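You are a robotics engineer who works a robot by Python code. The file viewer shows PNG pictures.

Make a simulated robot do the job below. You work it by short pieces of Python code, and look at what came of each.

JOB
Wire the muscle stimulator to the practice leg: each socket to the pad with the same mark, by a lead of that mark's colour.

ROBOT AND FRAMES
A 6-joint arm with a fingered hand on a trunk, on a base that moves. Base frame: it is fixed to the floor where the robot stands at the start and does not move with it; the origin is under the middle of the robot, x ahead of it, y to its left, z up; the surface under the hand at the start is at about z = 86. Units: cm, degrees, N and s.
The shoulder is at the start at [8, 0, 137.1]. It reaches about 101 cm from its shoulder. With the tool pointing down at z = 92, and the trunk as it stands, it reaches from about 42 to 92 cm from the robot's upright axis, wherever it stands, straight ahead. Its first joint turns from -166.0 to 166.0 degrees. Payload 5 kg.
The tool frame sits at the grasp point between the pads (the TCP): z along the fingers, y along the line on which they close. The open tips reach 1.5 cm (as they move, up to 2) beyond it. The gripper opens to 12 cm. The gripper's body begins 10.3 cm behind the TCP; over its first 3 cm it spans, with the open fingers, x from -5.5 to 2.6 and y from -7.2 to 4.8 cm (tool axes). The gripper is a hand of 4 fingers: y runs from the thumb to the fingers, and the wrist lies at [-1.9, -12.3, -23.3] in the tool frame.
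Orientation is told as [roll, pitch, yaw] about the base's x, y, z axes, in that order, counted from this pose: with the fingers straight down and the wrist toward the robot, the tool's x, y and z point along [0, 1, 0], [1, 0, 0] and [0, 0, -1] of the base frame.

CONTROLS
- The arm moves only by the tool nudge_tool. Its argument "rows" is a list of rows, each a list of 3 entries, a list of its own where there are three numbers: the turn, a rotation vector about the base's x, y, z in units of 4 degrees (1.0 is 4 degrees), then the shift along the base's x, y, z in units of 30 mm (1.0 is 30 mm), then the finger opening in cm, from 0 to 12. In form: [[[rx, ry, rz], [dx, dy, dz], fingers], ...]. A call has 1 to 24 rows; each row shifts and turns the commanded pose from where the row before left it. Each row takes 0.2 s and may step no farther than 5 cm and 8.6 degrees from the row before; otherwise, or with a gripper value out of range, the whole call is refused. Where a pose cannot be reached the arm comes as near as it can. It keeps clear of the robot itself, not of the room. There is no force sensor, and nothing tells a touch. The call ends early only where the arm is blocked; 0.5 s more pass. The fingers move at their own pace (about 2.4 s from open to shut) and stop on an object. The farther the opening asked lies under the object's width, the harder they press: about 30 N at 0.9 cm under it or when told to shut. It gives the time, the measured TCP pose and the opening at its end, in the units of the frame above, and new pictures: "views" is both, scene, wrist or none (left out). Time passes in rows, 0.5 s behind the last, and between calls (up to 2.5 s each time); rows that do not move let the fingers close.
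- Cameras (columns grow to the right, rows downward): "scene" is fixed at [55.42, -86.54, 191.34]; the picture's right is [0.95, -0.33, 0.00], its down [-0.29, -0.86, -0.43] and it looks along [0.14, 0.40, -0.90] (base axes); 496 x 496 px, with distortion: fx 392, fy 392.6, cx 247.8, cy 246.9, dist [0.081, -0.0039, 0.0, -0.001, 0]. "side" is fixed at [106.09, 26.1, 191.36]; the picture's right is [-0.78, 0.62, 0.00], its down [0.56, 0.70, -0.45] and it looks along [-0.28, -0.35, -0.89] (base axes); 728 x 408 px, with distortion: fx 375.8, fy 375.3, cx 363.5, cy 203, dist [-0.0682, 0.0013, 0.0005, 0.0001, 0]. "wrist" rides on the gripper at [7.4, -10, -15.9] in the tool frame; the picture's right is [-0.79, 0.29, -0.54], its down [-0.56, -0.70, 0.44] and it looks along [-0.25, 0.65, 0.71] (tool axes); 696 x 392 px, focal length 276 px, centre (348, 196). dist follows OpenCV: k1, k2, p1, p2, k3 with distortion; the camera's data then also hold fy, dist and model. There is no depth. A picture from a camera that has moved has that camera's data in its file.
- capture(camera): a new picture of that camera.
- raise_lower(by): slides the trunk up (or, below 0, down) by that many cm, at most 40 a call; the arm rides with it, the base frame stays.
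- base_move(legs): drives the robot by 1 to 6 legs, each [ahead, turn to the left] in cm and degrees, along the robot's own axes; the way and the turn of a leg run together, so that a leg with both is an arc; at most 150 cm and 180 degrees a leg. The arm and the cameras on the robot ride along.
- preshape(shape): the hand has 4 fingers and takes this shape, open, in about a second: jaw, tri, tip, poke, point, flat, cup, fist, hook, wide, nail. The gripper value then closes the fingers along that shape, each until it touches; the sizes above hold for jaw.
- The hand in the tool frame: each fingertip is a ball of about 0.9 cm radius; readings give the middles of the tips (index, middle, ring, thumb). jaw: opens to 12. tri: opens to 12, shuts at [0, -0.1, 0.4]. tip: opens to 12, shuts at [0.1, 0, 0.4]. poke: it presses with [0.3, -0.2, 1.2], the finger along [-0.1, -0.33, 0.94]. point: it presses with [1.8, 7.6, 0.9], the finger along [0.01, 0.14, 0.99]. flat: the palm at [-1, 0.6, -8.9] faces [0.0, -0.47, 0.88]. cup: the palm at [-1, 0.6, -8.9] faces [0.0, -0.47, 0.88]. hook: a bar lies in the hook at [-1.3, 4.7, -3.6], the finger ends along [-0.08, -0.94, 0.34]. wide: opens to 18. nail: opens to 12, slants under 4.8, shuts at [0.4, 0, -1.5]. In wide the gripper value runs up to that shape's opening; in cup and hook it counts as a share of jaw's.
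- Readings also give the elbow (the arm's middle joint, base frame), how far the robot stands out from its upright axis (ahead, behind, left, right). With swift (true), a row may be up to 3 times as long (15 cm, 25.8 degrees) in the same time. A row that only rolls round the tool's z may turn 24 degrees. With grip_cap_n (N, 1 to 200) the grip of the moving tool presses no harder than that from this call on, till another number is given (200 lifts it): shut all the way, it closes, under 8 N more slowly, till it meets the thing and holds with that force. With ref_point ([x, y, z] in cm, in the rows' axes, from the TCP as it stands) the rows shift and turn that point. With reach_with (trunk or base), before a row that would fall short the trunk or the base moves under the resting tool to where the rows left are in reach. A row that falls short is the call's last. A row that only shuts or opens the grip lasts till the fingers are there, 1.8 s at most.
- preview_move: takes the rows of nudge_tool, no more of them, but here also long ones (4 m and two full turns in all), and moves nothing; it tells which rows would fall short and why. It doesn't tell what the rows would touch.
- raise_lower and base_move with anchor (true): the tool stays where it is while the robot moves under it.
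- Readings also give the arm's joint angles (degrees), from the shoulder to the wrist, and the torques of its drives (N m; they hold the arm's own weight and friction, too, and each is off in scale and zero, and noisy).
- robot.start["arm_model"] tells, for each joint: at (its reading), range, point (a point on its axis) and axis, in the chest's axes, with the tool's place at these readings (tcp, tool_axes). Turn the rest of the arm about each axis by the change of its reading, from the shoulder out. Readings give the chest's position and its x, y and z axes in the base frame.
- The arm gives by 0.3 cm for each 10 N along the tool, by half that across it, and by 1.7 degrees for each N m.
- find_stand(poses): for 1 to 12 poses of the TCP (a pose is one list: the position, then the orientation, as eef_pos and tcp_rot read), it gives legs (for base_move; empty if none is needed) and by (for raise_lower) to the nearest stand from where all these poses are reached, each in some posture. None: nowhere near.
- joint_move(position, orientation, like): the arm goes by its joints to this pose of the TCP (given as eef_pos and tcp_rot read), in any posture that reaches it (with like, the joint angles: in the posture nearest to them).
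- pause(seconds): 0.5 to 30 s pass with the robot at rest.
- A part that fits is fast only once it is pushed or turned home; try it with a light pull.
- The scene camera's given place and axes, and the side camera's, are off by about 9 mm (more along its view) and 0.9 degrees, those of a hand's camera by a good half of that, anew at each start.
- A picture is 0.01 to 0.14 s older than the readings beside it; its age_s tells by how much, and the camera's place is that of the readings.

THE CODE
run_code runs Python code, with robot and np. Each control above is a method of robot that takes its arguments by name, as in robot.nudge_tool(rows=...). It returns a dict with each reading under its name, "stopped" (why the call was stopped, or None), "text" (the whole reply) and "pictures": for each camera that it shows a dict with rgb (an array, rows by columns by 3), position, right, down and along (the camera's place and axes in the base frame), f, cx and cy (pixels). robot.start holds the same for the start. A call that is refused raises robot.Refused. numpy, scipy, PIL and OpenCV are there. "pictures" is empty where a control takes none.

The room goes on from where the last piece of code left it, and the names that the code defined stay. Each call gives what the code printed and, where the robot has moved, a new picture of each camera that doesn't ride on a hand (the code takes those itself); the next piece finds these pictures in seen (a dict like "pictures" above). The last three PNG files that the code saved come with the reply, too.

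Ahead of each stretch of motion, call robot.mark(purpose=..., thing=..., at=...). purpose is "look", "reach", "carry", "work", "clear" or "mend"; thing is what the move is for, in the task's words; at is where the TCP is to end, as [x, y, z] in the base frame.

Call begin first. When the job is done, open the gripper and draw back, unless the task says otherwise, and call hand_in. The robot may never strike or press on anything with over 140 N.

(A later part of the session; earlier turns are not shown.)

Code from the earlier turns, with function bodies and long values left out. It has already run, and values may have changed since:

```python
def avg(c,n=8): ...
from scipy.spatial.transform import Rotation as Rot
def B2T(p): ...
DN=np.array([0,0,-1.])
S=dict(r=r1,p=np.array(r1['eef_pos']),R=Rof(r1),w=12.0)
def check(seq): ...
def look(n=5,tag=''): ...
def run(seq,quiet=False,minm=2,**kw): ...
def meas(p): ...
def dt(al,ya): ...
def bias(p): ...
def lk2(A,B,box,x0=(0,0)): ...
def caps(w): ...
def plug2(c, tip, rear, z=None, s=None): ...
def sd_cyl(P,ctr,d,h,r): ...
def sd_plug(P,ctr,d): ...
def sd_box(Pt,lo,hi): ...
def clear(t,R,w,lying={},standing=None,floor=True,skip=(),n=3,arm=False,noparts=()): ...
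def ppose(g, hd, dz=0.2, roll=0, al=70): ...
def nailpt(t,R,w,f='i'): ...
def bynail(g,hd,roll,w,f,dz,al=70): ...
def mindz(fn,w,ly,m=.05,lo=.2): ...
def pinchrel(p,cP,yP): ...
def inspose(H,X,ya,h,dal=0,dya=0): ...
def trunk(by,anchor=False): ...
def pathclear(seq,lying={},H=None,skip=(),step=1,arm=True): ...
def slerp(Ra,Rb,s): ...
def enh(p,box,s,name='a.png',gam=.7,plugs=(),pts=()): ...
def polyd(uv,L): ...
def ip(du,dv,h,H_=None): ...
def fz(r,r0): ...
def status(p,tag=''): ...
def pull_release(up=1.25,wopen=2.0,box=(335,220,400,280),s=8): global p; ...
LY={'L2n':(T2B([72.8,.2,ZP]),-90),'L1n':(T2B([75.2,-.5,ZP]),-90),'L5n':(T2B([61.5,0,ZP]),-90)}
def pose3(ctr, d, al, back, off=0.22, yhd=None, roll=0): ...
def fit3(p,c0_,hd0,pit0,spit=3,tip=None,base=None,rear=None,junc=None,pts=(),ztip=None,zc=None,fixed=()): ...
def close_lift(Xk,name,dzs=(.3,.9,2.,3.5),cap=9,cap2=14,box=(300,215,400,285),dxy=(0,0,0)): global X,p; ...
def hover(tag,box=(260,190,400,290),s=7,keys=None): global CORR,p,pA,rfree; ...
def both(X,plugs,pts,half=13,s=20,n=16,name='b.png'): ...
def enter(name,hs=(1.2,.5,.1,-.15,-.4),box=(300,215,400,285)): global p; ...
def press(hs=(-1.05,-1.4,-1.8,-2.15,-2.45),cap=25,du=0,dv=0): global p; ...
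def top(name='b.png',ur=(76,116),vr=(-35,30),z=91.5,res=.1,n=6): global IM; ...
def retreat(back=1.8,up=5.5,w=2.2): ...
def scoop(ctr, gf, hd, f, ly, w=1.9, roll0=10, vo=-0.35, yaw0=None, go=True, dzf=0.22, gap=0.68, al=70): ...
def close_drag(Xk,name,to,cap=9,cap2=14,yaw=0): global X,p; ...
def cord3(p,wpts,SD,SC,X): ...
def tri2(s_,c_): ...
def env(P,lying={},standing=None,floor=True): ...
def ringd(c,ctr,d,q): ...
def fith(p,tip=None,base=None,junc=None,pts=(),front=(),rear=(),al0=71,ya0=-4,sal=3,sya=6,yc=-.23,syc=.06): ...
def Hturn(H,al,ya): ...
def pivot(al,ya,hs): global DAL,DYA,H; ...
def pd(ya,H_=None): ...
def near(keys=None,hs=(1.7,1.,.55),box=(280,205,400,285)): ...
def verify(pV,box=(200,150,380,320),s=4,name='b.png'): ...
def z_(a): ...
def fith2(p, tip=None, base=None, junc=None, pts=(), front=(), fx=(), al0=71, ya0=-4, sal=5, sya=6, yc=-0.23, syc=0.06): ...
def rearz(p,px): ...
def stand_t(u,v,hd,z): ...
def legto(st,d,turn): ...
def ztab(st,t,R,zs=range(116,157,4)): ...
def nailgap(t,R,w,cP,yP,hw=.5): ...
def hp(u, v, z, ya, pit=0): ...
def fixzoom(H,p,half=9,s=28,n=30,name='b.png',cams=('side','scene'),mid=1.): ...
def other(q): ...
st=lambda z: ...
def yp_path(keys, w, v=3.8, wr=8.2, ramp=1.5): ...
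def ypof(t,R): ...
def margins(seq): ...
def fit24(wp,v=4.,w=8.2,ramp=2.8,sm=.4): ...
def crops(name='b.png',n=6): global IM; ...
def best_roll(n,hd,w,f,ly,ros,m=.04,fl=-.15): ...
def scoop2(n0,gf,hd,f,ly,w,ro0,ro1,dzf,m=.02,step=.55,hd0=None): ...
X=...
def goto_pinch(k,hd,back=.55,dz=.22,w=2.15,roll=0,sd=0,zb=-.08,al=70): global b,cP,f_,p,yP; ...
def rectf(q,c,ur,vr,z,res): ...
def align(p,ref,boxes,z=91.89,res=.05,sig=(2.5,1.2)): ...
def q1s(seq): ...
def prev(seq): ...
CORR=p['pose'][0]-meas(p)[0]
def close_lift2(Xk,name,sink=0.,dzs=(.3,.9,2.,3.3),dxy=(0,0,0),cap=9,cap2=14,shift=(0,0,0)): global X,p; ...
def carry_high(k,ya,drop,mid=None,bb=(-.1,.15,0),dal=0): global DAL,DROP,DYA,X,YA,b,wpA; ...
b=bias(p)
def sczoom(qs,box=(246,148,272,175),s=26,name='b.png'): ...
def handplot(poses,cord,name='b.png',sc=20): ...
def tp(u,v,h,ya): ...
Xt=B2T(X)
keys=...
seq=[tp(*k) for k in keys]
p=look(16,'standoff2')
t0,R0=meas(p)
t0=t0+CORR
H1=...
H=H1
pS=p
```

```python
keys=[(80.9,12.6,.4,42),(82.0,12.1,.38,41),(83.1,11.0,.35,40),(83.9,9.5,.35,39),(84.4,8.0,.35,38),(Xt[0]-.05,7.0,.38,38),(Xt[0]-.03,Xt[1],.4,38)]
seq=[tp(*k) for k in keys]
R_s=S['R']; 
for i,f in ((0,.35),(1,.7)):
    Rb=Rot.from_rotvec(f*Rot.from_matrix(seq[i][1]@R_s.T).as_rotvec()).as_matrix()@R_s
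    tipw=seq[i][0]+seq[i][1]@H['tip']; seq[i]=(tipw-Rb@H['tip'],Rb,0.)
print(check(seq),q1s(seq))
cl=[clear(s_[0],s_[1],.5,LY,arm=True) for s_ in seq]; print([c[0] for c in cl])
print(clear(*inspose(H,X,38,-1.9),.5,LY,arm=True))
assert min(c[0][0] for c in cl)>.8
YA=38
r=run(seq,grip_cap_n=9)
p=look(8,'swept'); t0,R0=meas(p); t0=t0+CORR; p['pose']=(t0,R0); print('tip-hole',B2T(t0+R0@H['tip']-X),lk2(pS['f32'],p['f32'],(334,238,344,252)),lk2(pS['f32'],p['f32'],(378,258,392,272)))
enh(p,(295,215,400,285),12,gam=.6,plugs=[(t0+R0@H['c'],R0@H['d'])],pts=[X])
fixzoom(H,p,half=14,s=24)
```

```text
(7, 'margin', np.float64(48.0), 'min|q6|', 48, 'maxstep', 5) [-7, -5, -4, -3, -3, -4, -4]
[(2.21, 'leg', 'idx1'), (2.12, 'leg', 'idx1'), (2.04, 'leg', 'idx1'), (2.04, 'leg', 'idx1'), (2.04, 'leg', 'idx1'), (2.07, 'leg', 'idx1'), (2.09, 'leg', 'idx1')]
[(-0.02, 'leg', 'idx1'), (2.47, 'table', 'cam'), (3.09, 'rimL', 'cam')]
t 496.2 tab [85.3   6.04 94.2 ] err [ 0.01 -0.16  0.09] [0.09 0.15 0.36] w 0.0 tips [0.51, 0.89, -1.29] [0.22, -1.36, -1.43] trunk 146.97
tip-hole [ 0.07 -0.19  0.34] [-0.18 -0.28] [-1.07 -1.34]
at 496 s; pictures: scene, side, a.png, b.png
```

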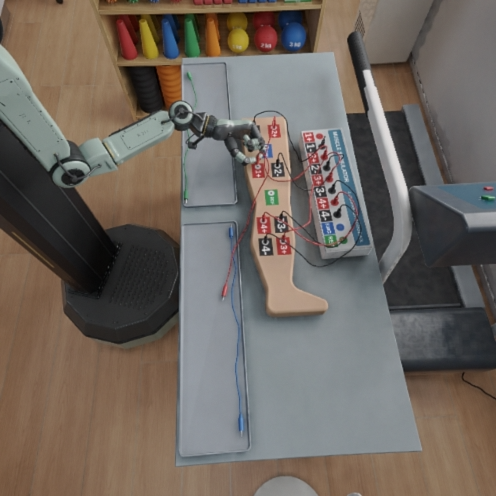

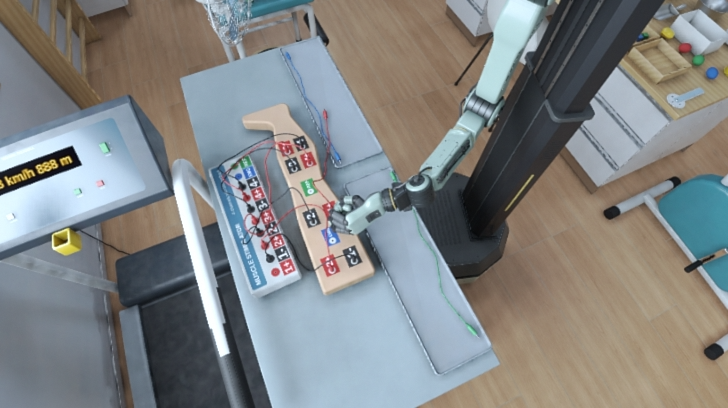

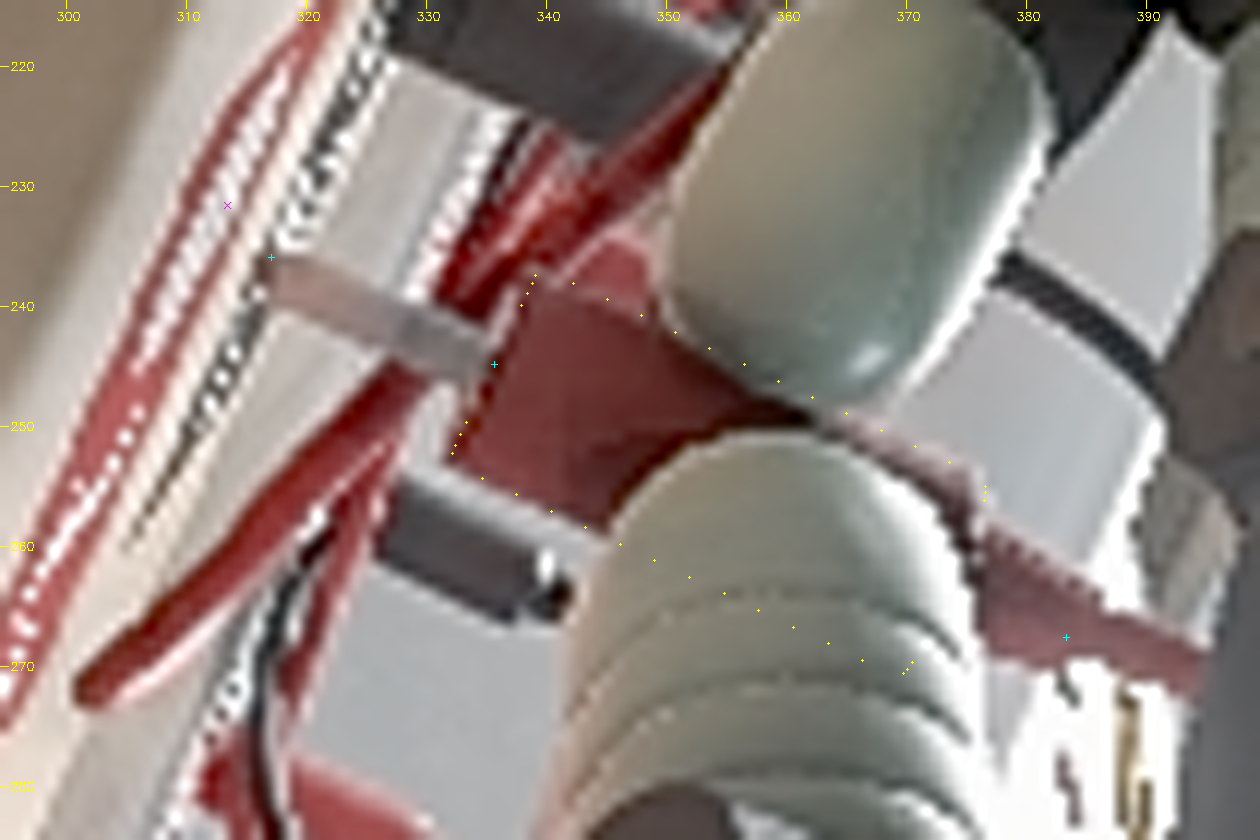

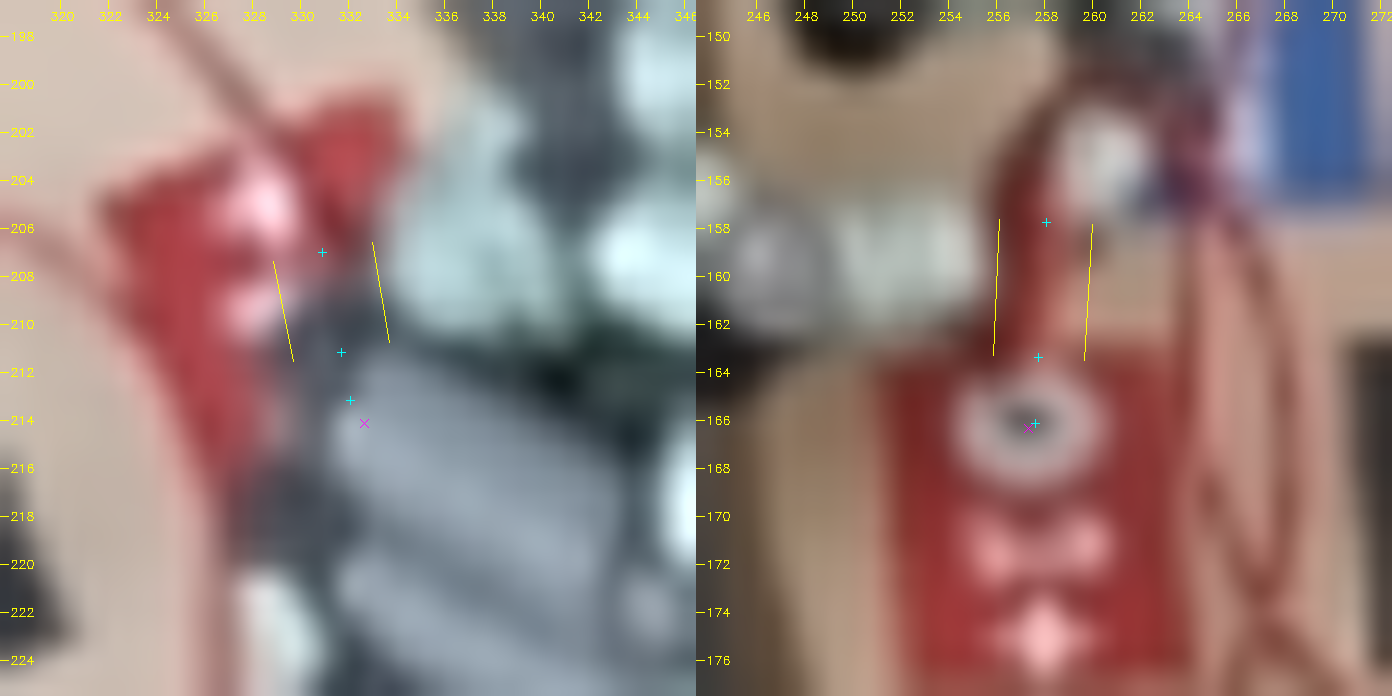

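```python
q=avg('scene',40); np.set_printoptions(linewidth=200)
a=q['f32']
print('x',list(range(252,263)))
for y in range(156,170): print(y,a[y,252:263,1].round(0).astype(int),a[y,252:263,0].round(0).astype(int))
H2=fith2(p,tip=(316.2,236.2),base=(335.3,245.0),junc=(384.8,266.8),pts=[(341,238.6),(348,241.3),(368,250.8),(374,253.6),(334,253.5),(339,255.9),(344,258.2)],yc=-.25,syc=.1,al0=72,sal=6,sya=15,fx=[('scene',0,0,257.4,.25),('scene',1.1,0,257.2,.25)])
enh(p,(295,215,400,285),12,gam=.6,plugs=[(t0+R0@H2['c'],R0@H2['d'])],pts=[X])
sczoom([q],box=(248,152,268,172),s=36)
```

```text
x [252, 253, 254, 255, 256, 257, 258, 259, 260, 261, 262]
156 [138 142 142 128  79  45  77 150 183 180 134] [146 151 154 148 113  95 127 182 192 179 137]
157 [156 163 165 132  66  43  82 135 159 151 104] [155 163 170 149 103 102 143 176 176 153 106]
158 [177 182 194 154  72  41  67 102 110 132 126] [169 175 193 166 108 101 134 152 135 143 136]
159 [189 190 205 168  84  46  71  89  97 135 143] [179 181 201 177 118 107 141 144 129 155 162]
160 [185 182 191 163  90  50  74 107 131 143 145] [175 174 187 173 125 113 144 163 166 169 169]
161 [162 156 148 116  73  54  84 129 142 144 144] [156 152 150 133 114 119 154 183 180 173 173]
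162 [130 119  88  67  48  54  91 133 138 139 139] [135 128 105  97  99 122 160 189 183 178 179]
163 [101  85  71  46  38  62  98 102  93  93  95] [127 117 109  91  93 127 161 160 149 150 154]
164 [ 58  51  53  62  65  96 130 110  76  61  65] [107 107 107 110 112 142 176 159 135 132 140]
165 [ 47  42  60 110 112 129 152 153 110  66  58] [111 110 119 151 142 154 176 185 161 138 140]
166 [ 49  43  72 139 135  97 119 158 137  77  57] [117 115 130 173 152 107 129 180 182 146 139]
167 [ 53  42  68 137 152 140 147 155 124  70  55] [121 117 129 174 171 152 160 180 171 141 137]
168 [ 57  44  54  98 136 151 150 129  88  58  53] [125 123 126 151 172 180 179 170 148 135 137]
169 [61 46 49 63 84 95 93 81 63 53 53] [130 130 131 133 141 146 145 138 132 135 138]
in hand [ 0.33 -0.24 -0.69 71.37  2.62] sd [0.03 0.04 0.05 3.59 2.2 ] tip [ 2.93 -0.12  0.19] worst 2.9 back 0.19 off 0.81 tip-hole [-0.1  -0.15  0.31] dir [-0.01  0.   -1.  ] [-2.6 -0.8 -1.  -0.9  2.8  2.7  2.9 -2.   1.3  0.7 -0.3 -0.1 -0.1  0.2  0.4 -0.  -0.1  0.4]
at 496 s; pictures: a.png, b.png
```

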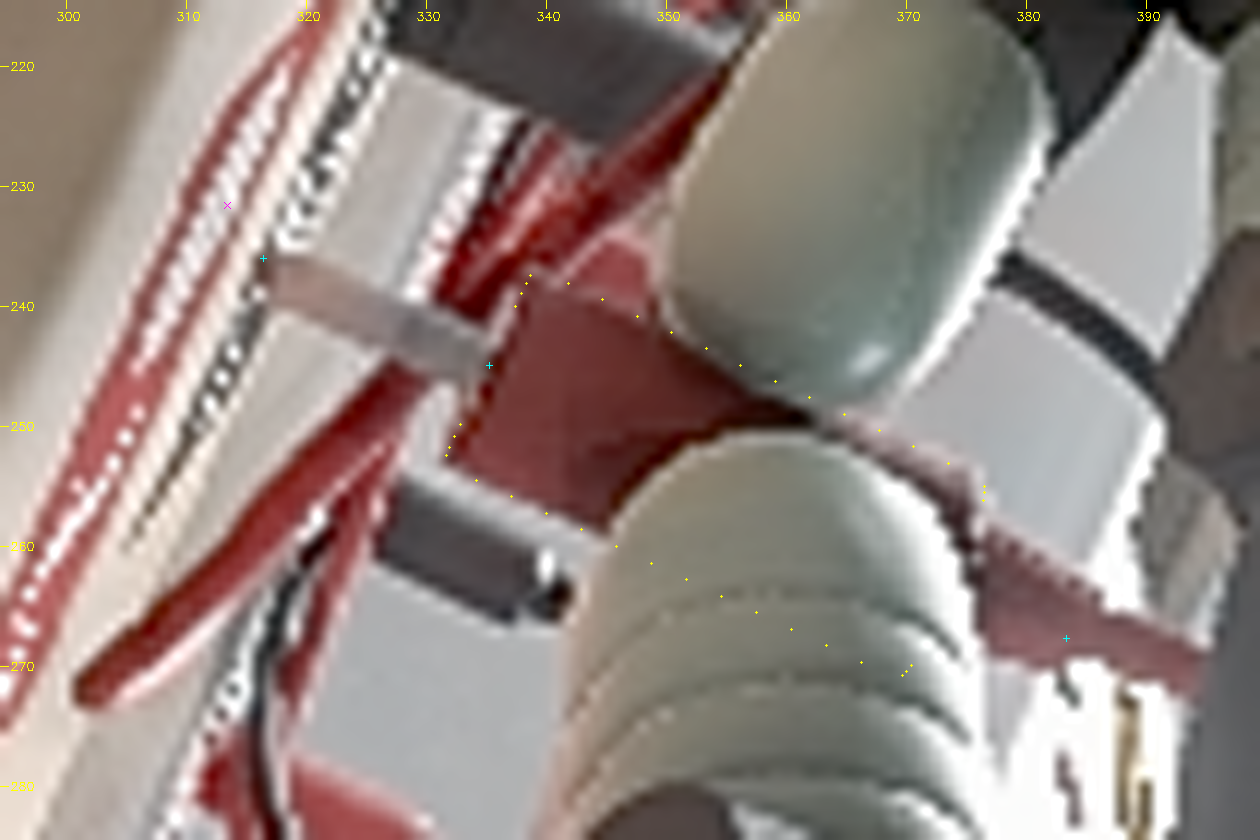

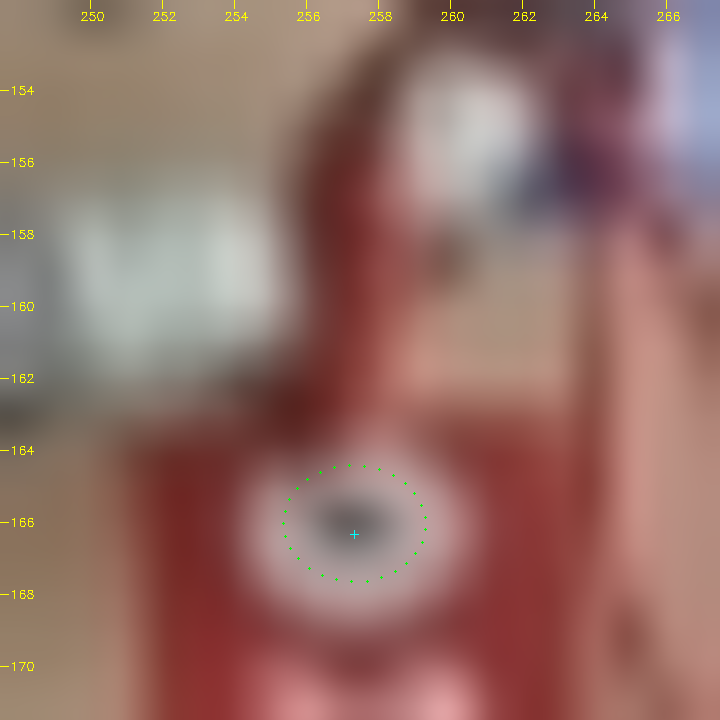

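```python
H=fith2(p,tip=(316.2,236.2),base=(335.3,245.0),junc=(384.8,266.8),pts=[(341,238.6),(348,241.3),(368,250.8),(374,253.6),(334,253.5),(339,255.9),(344,258.2)],yc=-.25,syc=.15,al0=72,sal=5,sya=15,fx=[('scene',-1.2,0,257.25,.15),('scene',1.2,0,256.65,.12)])
b_old=b; b=bias(p); print(B2T(b[0]),B2T(b_old[0])); b=((b[0]+b_old[0])/2,b[1])
DAL=0;DYA=0
seq=[ip(0,0,.3),ip(0,0,.17)]; print(check(seq))
robot.mark(purpose='work',thing='red lead plug into pad 1+',at=[float(x) for x in inspose(H,X,YA,-1.38)[0]])
r=run(seq); pB=p
p=look(8,'aimed'); t0,R0=meas(p); t0=t0+CORR; p['pose']=(t0,R0); print('tip-hole',B2T(t0+R0@H['tip']-X),lk2(pB['f32'],p['f32'],(334,238,344,252)),lk2(pB['f32'],p['f32'],(378,258,392,272)))
enh(p,(295,215,400,285),12,gam=.6,plugs=[(t0+R0@H['c'],R0@H['d'])],pts=[X])
q2=avg('scene',40); a=q2['f32']
for y in range(156,170): print(y,a[y,252:263,1].round(0).astype(int))
sczoom([q,q2],box=(248,152,268,172),s=34)
```

```text
in hand [ 0.37 -0.32 -0.81 73.    1.68] sd [0.02 0.02 0.03 1.31 0.85] tip [ 3.   -0.24 -0.01] worst 3.3 back 0.17 off 0.70 tip-hole [-0.33 -0.07  0.32] dir [-0.04  0.01 -1.  ] [-2.8 -1.  -1.  -0.9  3.2  3.1  3.3 -1.7  1.6  0.4 -0.4  0.1  0.1  0.   0.4 -0.5  0.2  0.4]
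[-0.   -0.17  0.13] [-0.12  0.02  0.19]
(2, 'margin', np.float64(51.7), 'min|q6|', 47, 'maxstep', 0)
t 497.0 tab [85.57  6.13 93.92] err [ 0.02 -0.08 -0.05] [ 0.   -0.29  0.12] w 0.0 tips [0.51, 0.89, -1.29] [0.22, -1.36, -1.43] trunk 146.98
tip-hole [0.02 0.02 0.07] [ 0.01 -0.  ] [-0.06  0.12]
156 [128 132 134 128 103  53  63 117 152 180 165]
157 [142 149 161 147  96  40  55 112 147 158 139]
158 [169 171 190 179 104  40  50  90 109 116 133]
159 [185 182 197 193 113  44  51  79  81  99 139]
160 [178 165 185 188 135  58  49  81 103 130 144]
161 [164 138 153 145 108  55  54  94 129 141 144]
162 [136 124 119  85  66  41  56  96 129 136 139]
163 [119 111  78  59  44  33  57  82  90  90  94]
164 [73 61 50 64 74 55 83 94 71 59 64]
165 [ 45  38  55 108 126  93 125 139 105  63  58]
166 [ 44  38  67 133 135  92 111 150 135  76  57]
167 [ 48  39  65 131 146 140 146 151 123  70  55]
168 [ 51  40  51  93 130 151 149 128  89  58  53]
169 [56 43 46 61 82 95 93 81 63 53 53]
at 497 s; pictures: scene, side, a.png, b.png
```

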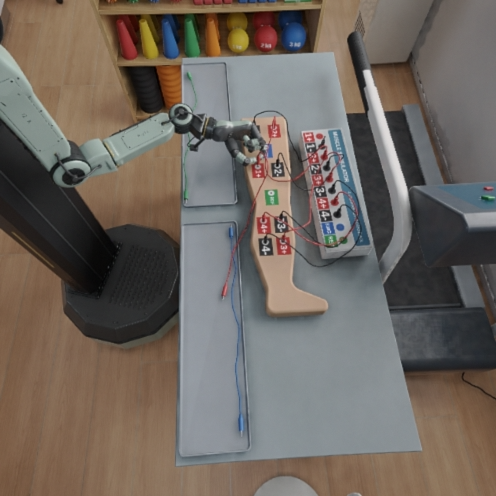

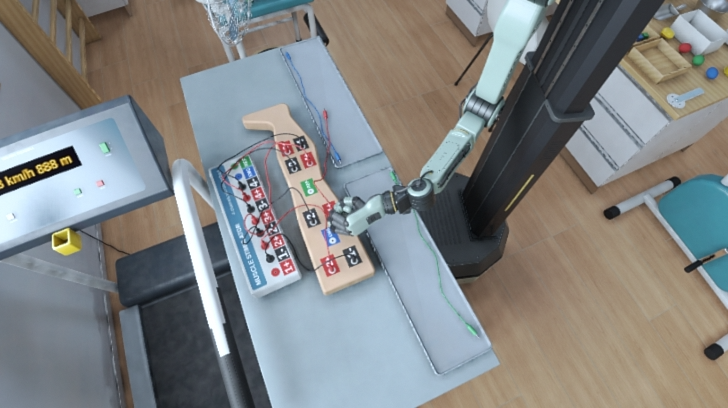

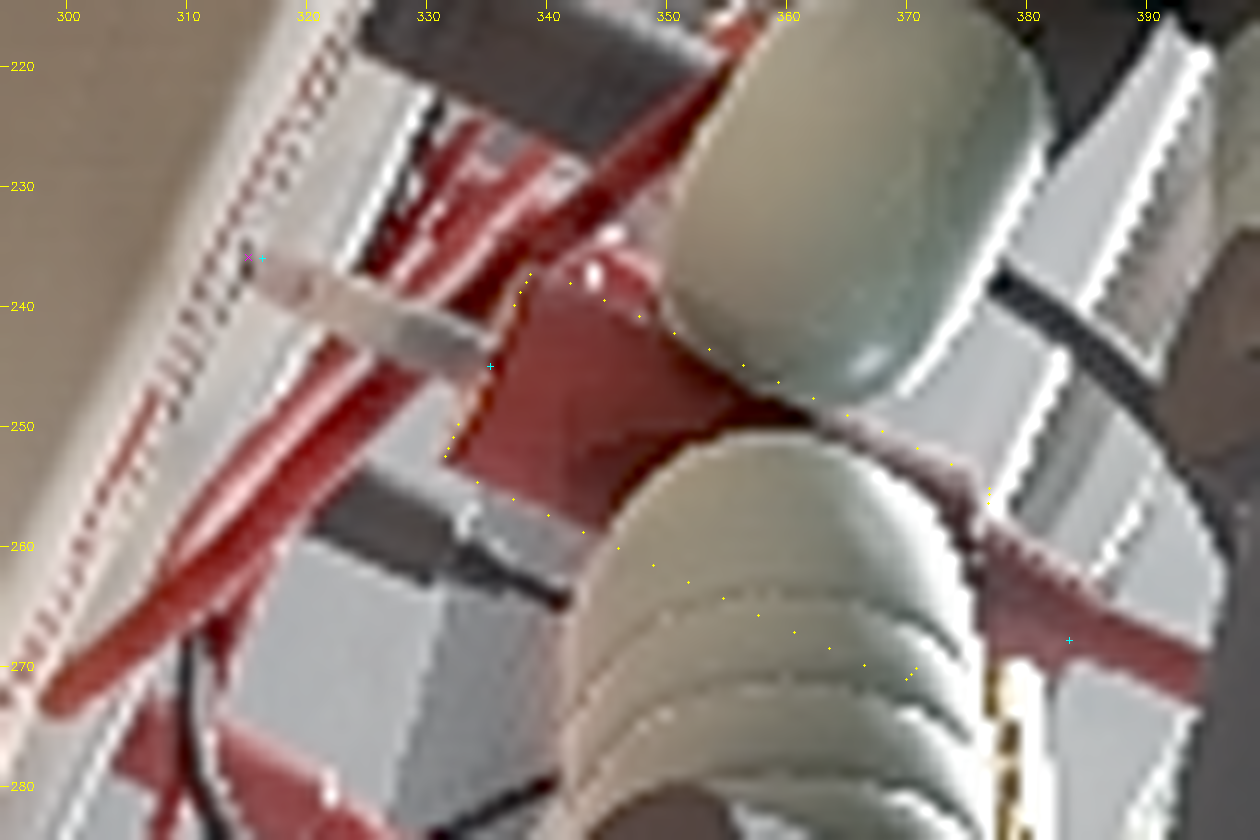

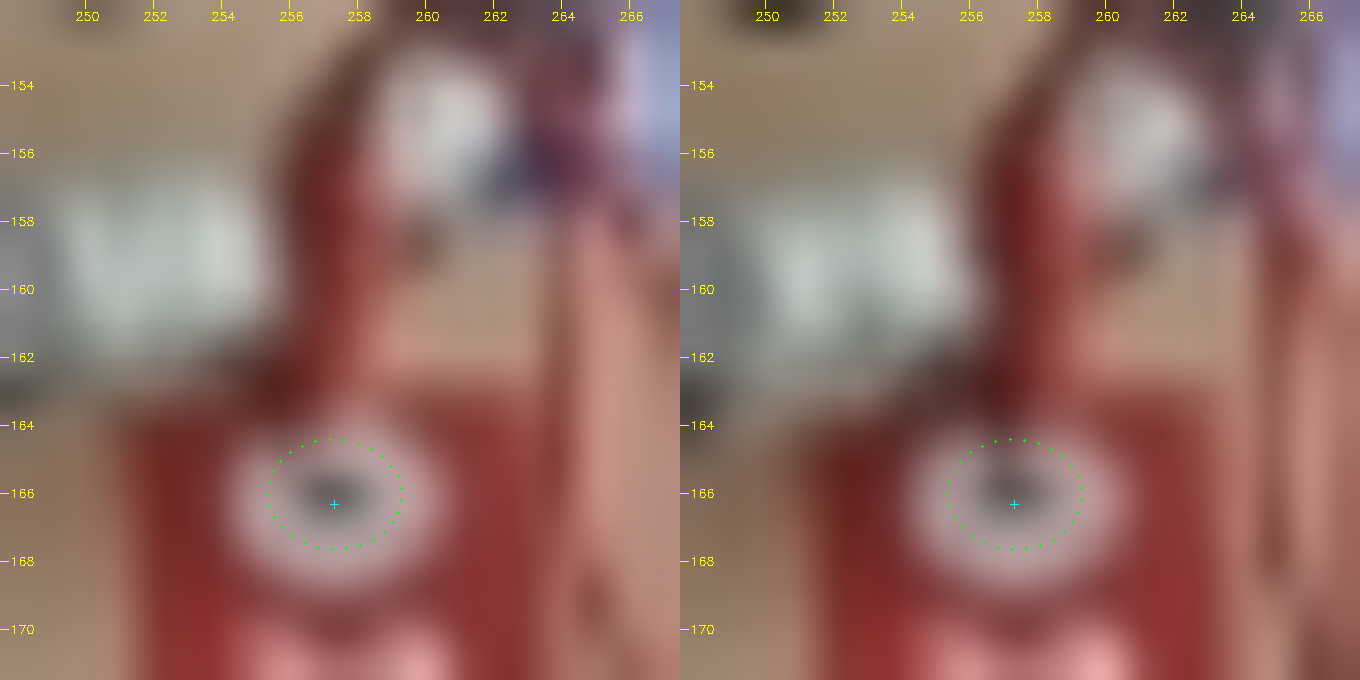

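```python
pA=p; rfree=p['r']
r=run([ip(.04,0,h) for h in (0,-.2,-.4,-.6)],grip_cap_n=11)
p=look(8,'entered'); t0,R0=status(p); print('rear',lk2(pA['f32'],p['f32'],(378,258,392,272)))
enh(p,(295,215,400,285),12,gam=.6,plugs=[(t0+R0@H['c'],R0@H['d'])],pts=[X])
fixzoom(H,p,half=11,s=28)
```

```text
t 498.3 tab [85.67  6.27 93.48] err [0.07 0.06 0.28] [ 0.   -0.29  0.12] w 0.02 tips [0.56, 0.89, -1.34] [0.06, -1.37, -1.5] trunk 146.98
 tip-hole [ 0.18  0.14 -0.42] F [-0.3 -0.1  3.1] w 0.02 slip [0.38 1.53]
rear [ 1.59 -0.33]
at 498 s; pictures: scene, side, a.png, b.png
```

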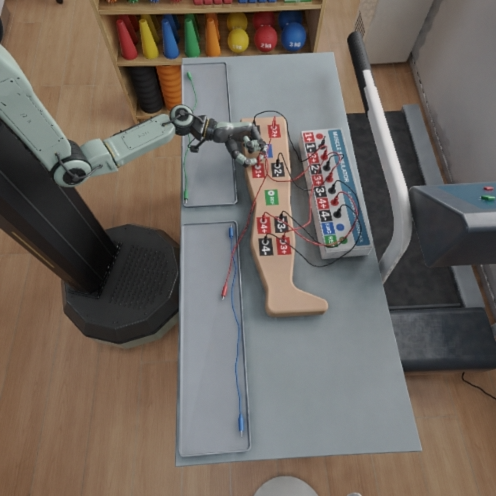

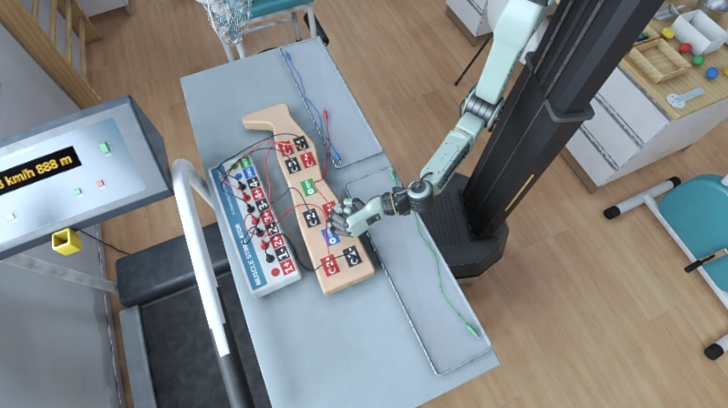

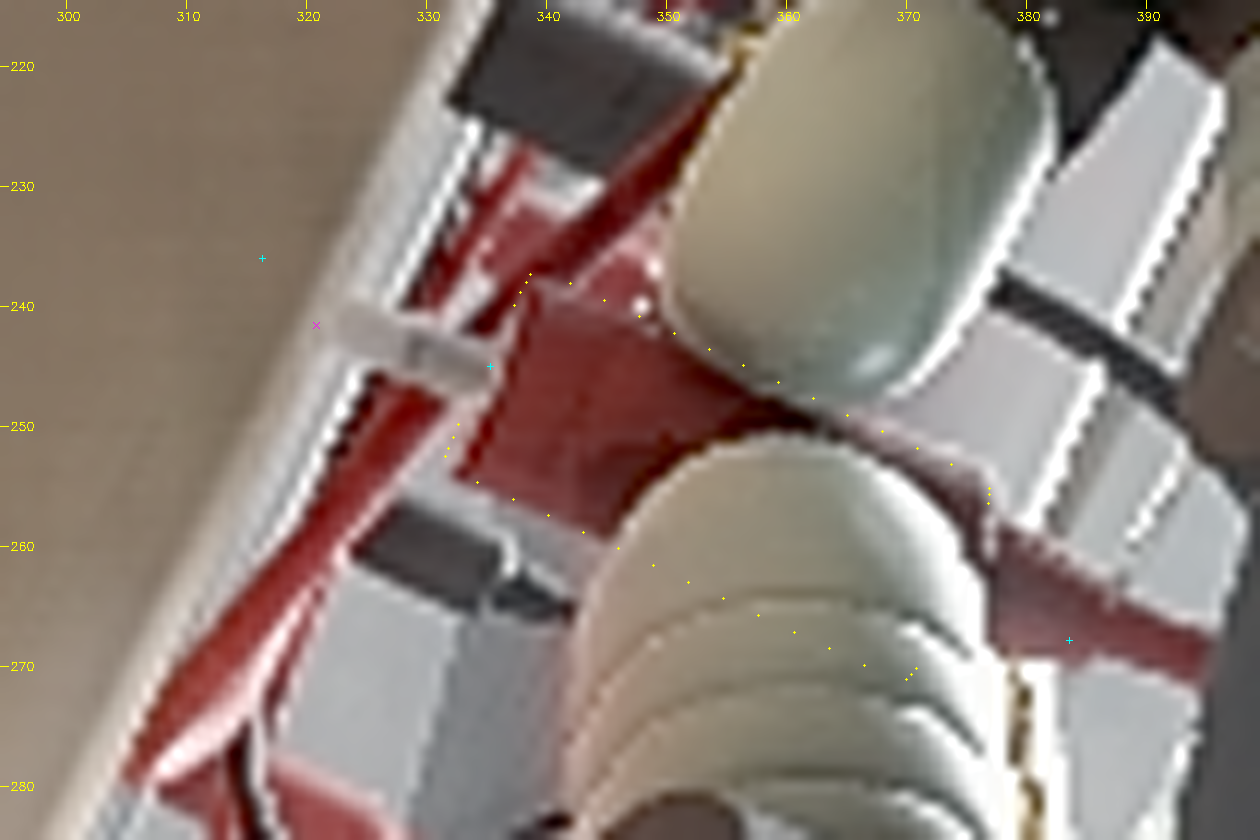

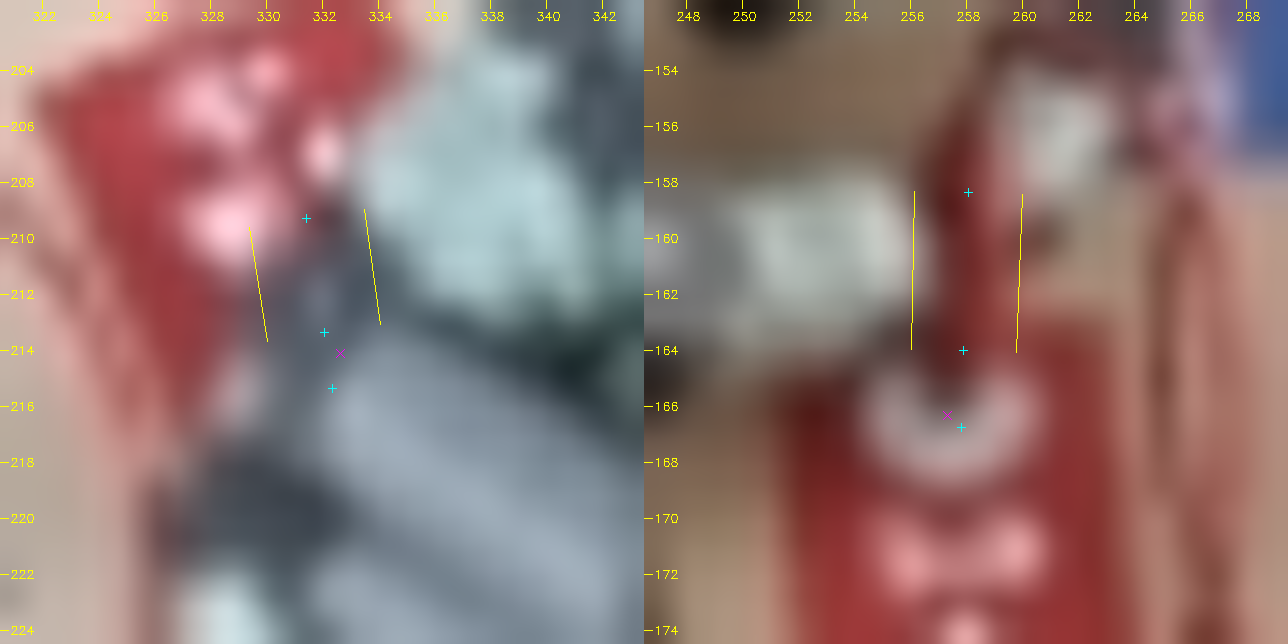

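```python
H=dict(H); H['ya']=-2.; H['d']=dt(H['al'],H['ya']); H['c']=H['c']-.07*H['d']+[0,-.02,0]; H['tip']=H['c']+2.75*H['d']; print(H)
print(B2T(t0+R0@H['tip']-X), clear(*inspose(H,X,YA,-1.38),.3,LY,arm=True))
r=run([ip(0,-.05,-.65),ip(0,-.07,-.9)],grip_cap_n=17)
p=look(4,'deeper'); t0,R0=status(p)
enh(p,(295,215,400,285),12,gam=.6,plugs=[(t0+R0@H['c'],R0@H['d'])],pts=[X])
```

```text
{'c': array([ 0.3 , -0.34, -0.83]), 'd': array([ 0.96, -0.03,  0.29]), 'al': np.float64(73.002784039419), 'ya': -2.0, 'tip': array([ 2.93, -0.44, -0.03]), 'back': np.float64(0.173650755018216)}
[ 0.03  0.03 -0.35] [(0.56, 'leg', 'idx1'), (1.42, 'table', 'cam'), (2.62, 'rimL', 'cam')]
t 499.0 tab [85.63  6.03 93.18] err [ 0.07 -0.11  0.32] [-0.35 -0.33  0.09] w 0.02 tips [0.56, 0.89, -1.34] [0.07, -1.4, -1.6] trunk 146.98
 tip-hole [ 0.12 -0.01 -0.73] F [-0.6  0.   4.3] w 0.02 slip [1.19 1.18]
at 499 s; pictures: scene, side, a.png
```

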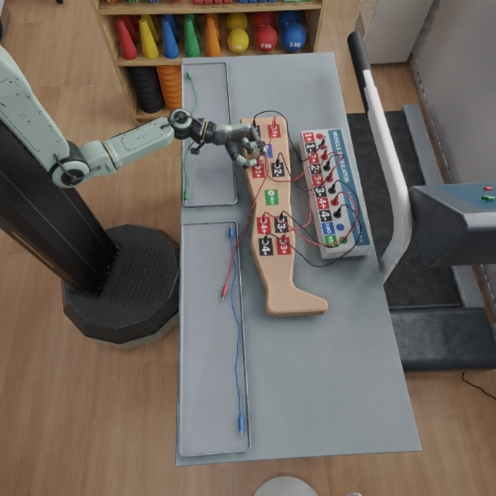

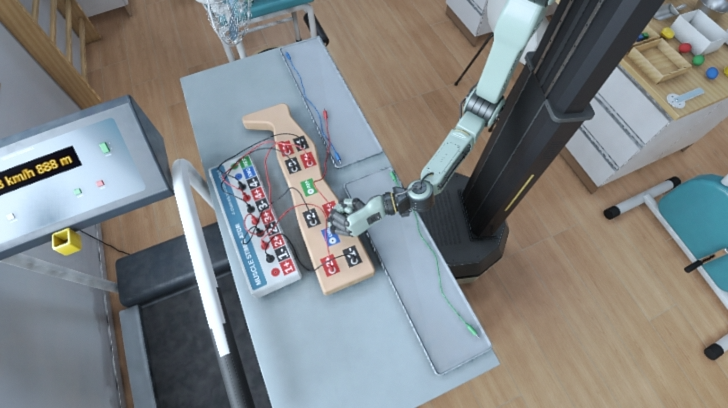

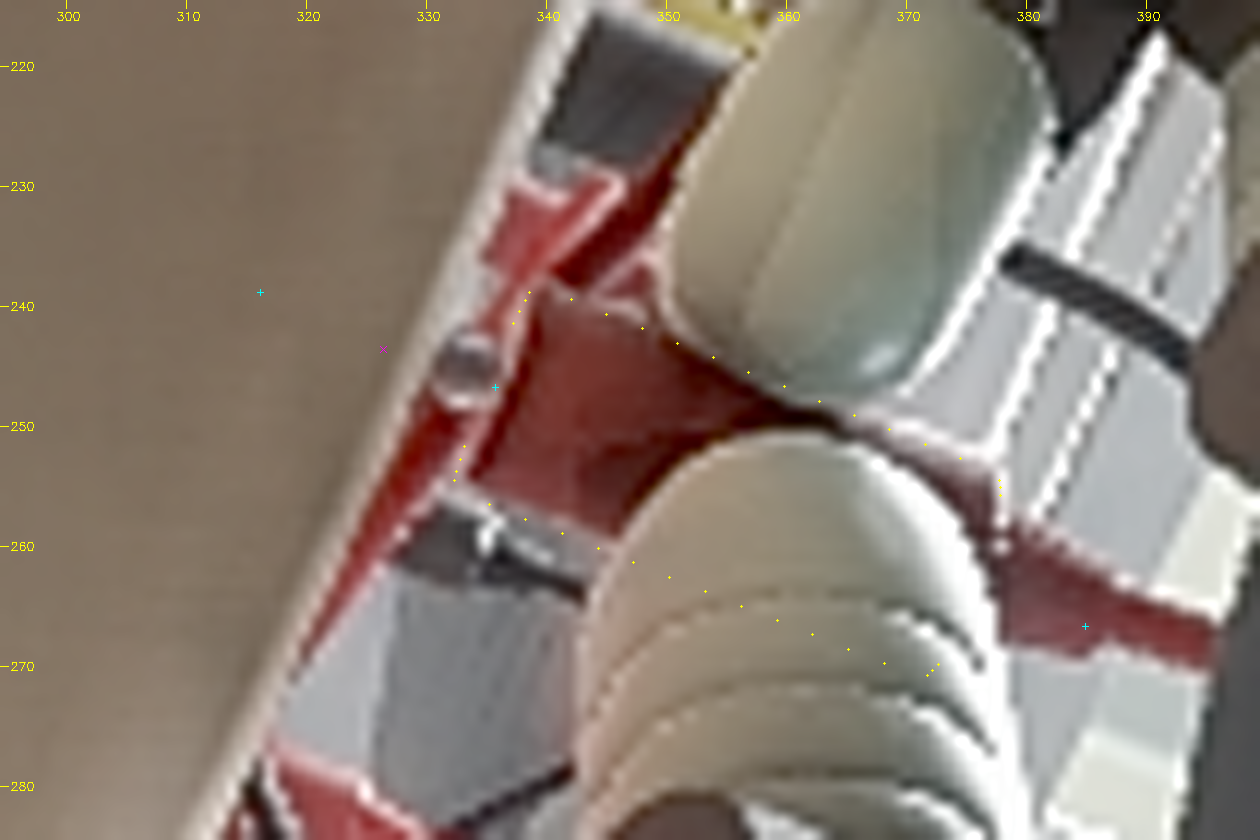

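```python
r=run([ip(-.02,-.1,h) for h in (-1.25,-1.7,-2.1,-2.4)],grip_cap_n=25)
p=look(4,'pressed'); t0,R0=status(p)
enh(p,(320,215,400,285),12,gam=.55,plugs=[(X+[0,0,1.37],DN)],pts=[X+[0,0,2.74]])
q2=avg('scene',20); sczoom([q2],box=(246,148,272,175),s=26)
print(clear(t0,R0,.3,LY))
```

```text
t 500.2 tab [85.41  6.11 92.11] err [-0.13  0.    0.75] [-0.44 -0.53  0.08] w 0.0 tips [0.47, 0.89, -1.25] [-0.17, -1.25, -1.57] trunk 147.0
 tip-hole [-0.04 -0.03 -1.75] F [-2.5 -1.5 16.6] w 0.0 slip [ 5.02 -4.44]
[(0.18, 'leg', 'idx1'), (0.74, 'table', 'cam'), (2.26, 'rimL', 'cam')]
at 500 s; pictures: scene, side, a.png, b.png
```

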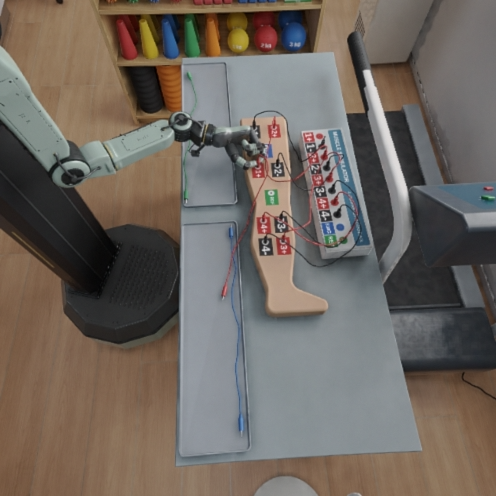

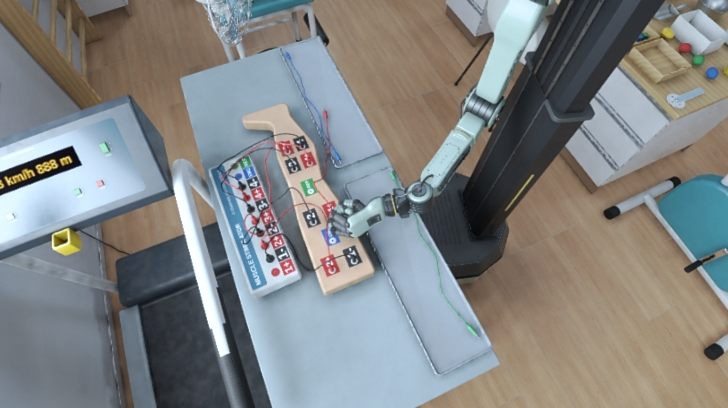

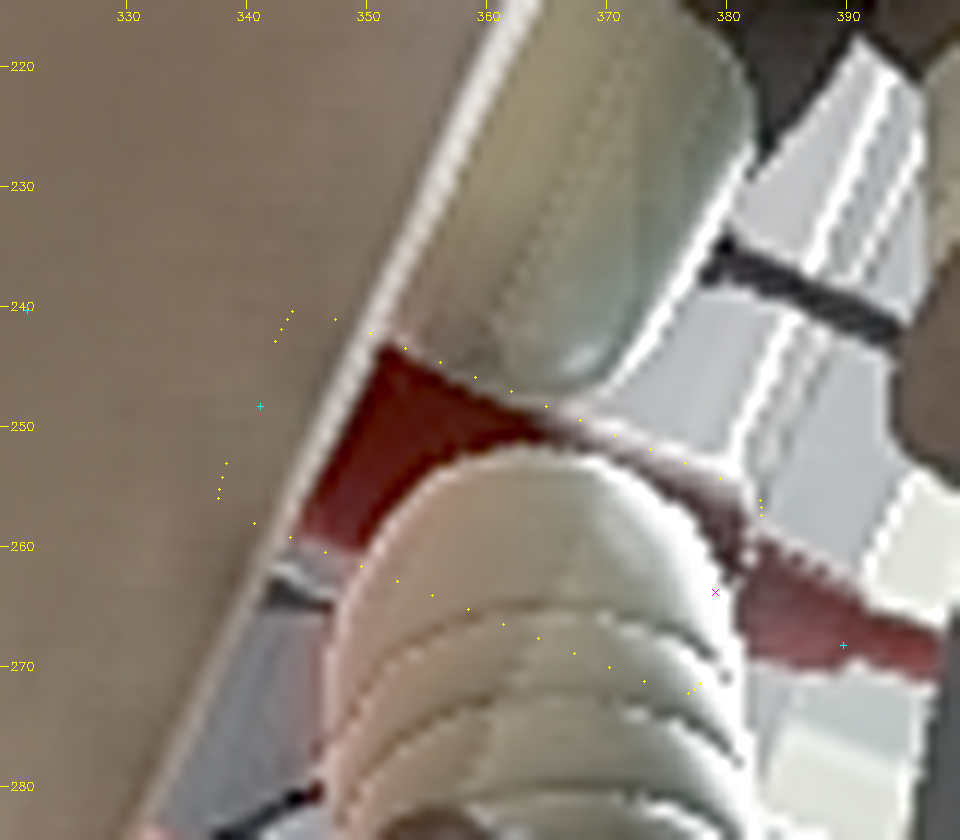

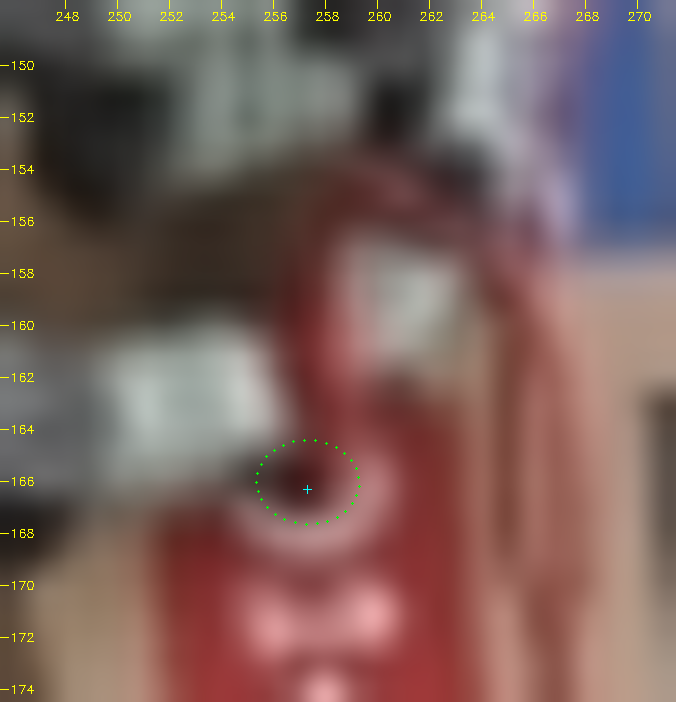

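```python
pull_release(up=1.1,wopen=2.0,box=(335,220,400,280),s=9)
```

```text
t 501.1 tab [85.51  6.08 92.25] err [-0.03 -0.03 -0.21] [-0.23  0.01  0.1 ] w 0.0 tips [0.63, 0.9, -1.3] [0.06, -1.31, -1.66] trunk 146.99
pull F [ 1.6 -0.5 -3.7] rise 0.14
t 502.1 tab [85.38  6.12 92.32] err [-0.17  0.01  0.16] [-0.17 -0.07  0.1 ] w 2.31 tips [0.48, 2.08, -1.57] [0.3, -1.98, -1.69] trunk 147.01
at 502 s; pictures: scene, side, a.png
```

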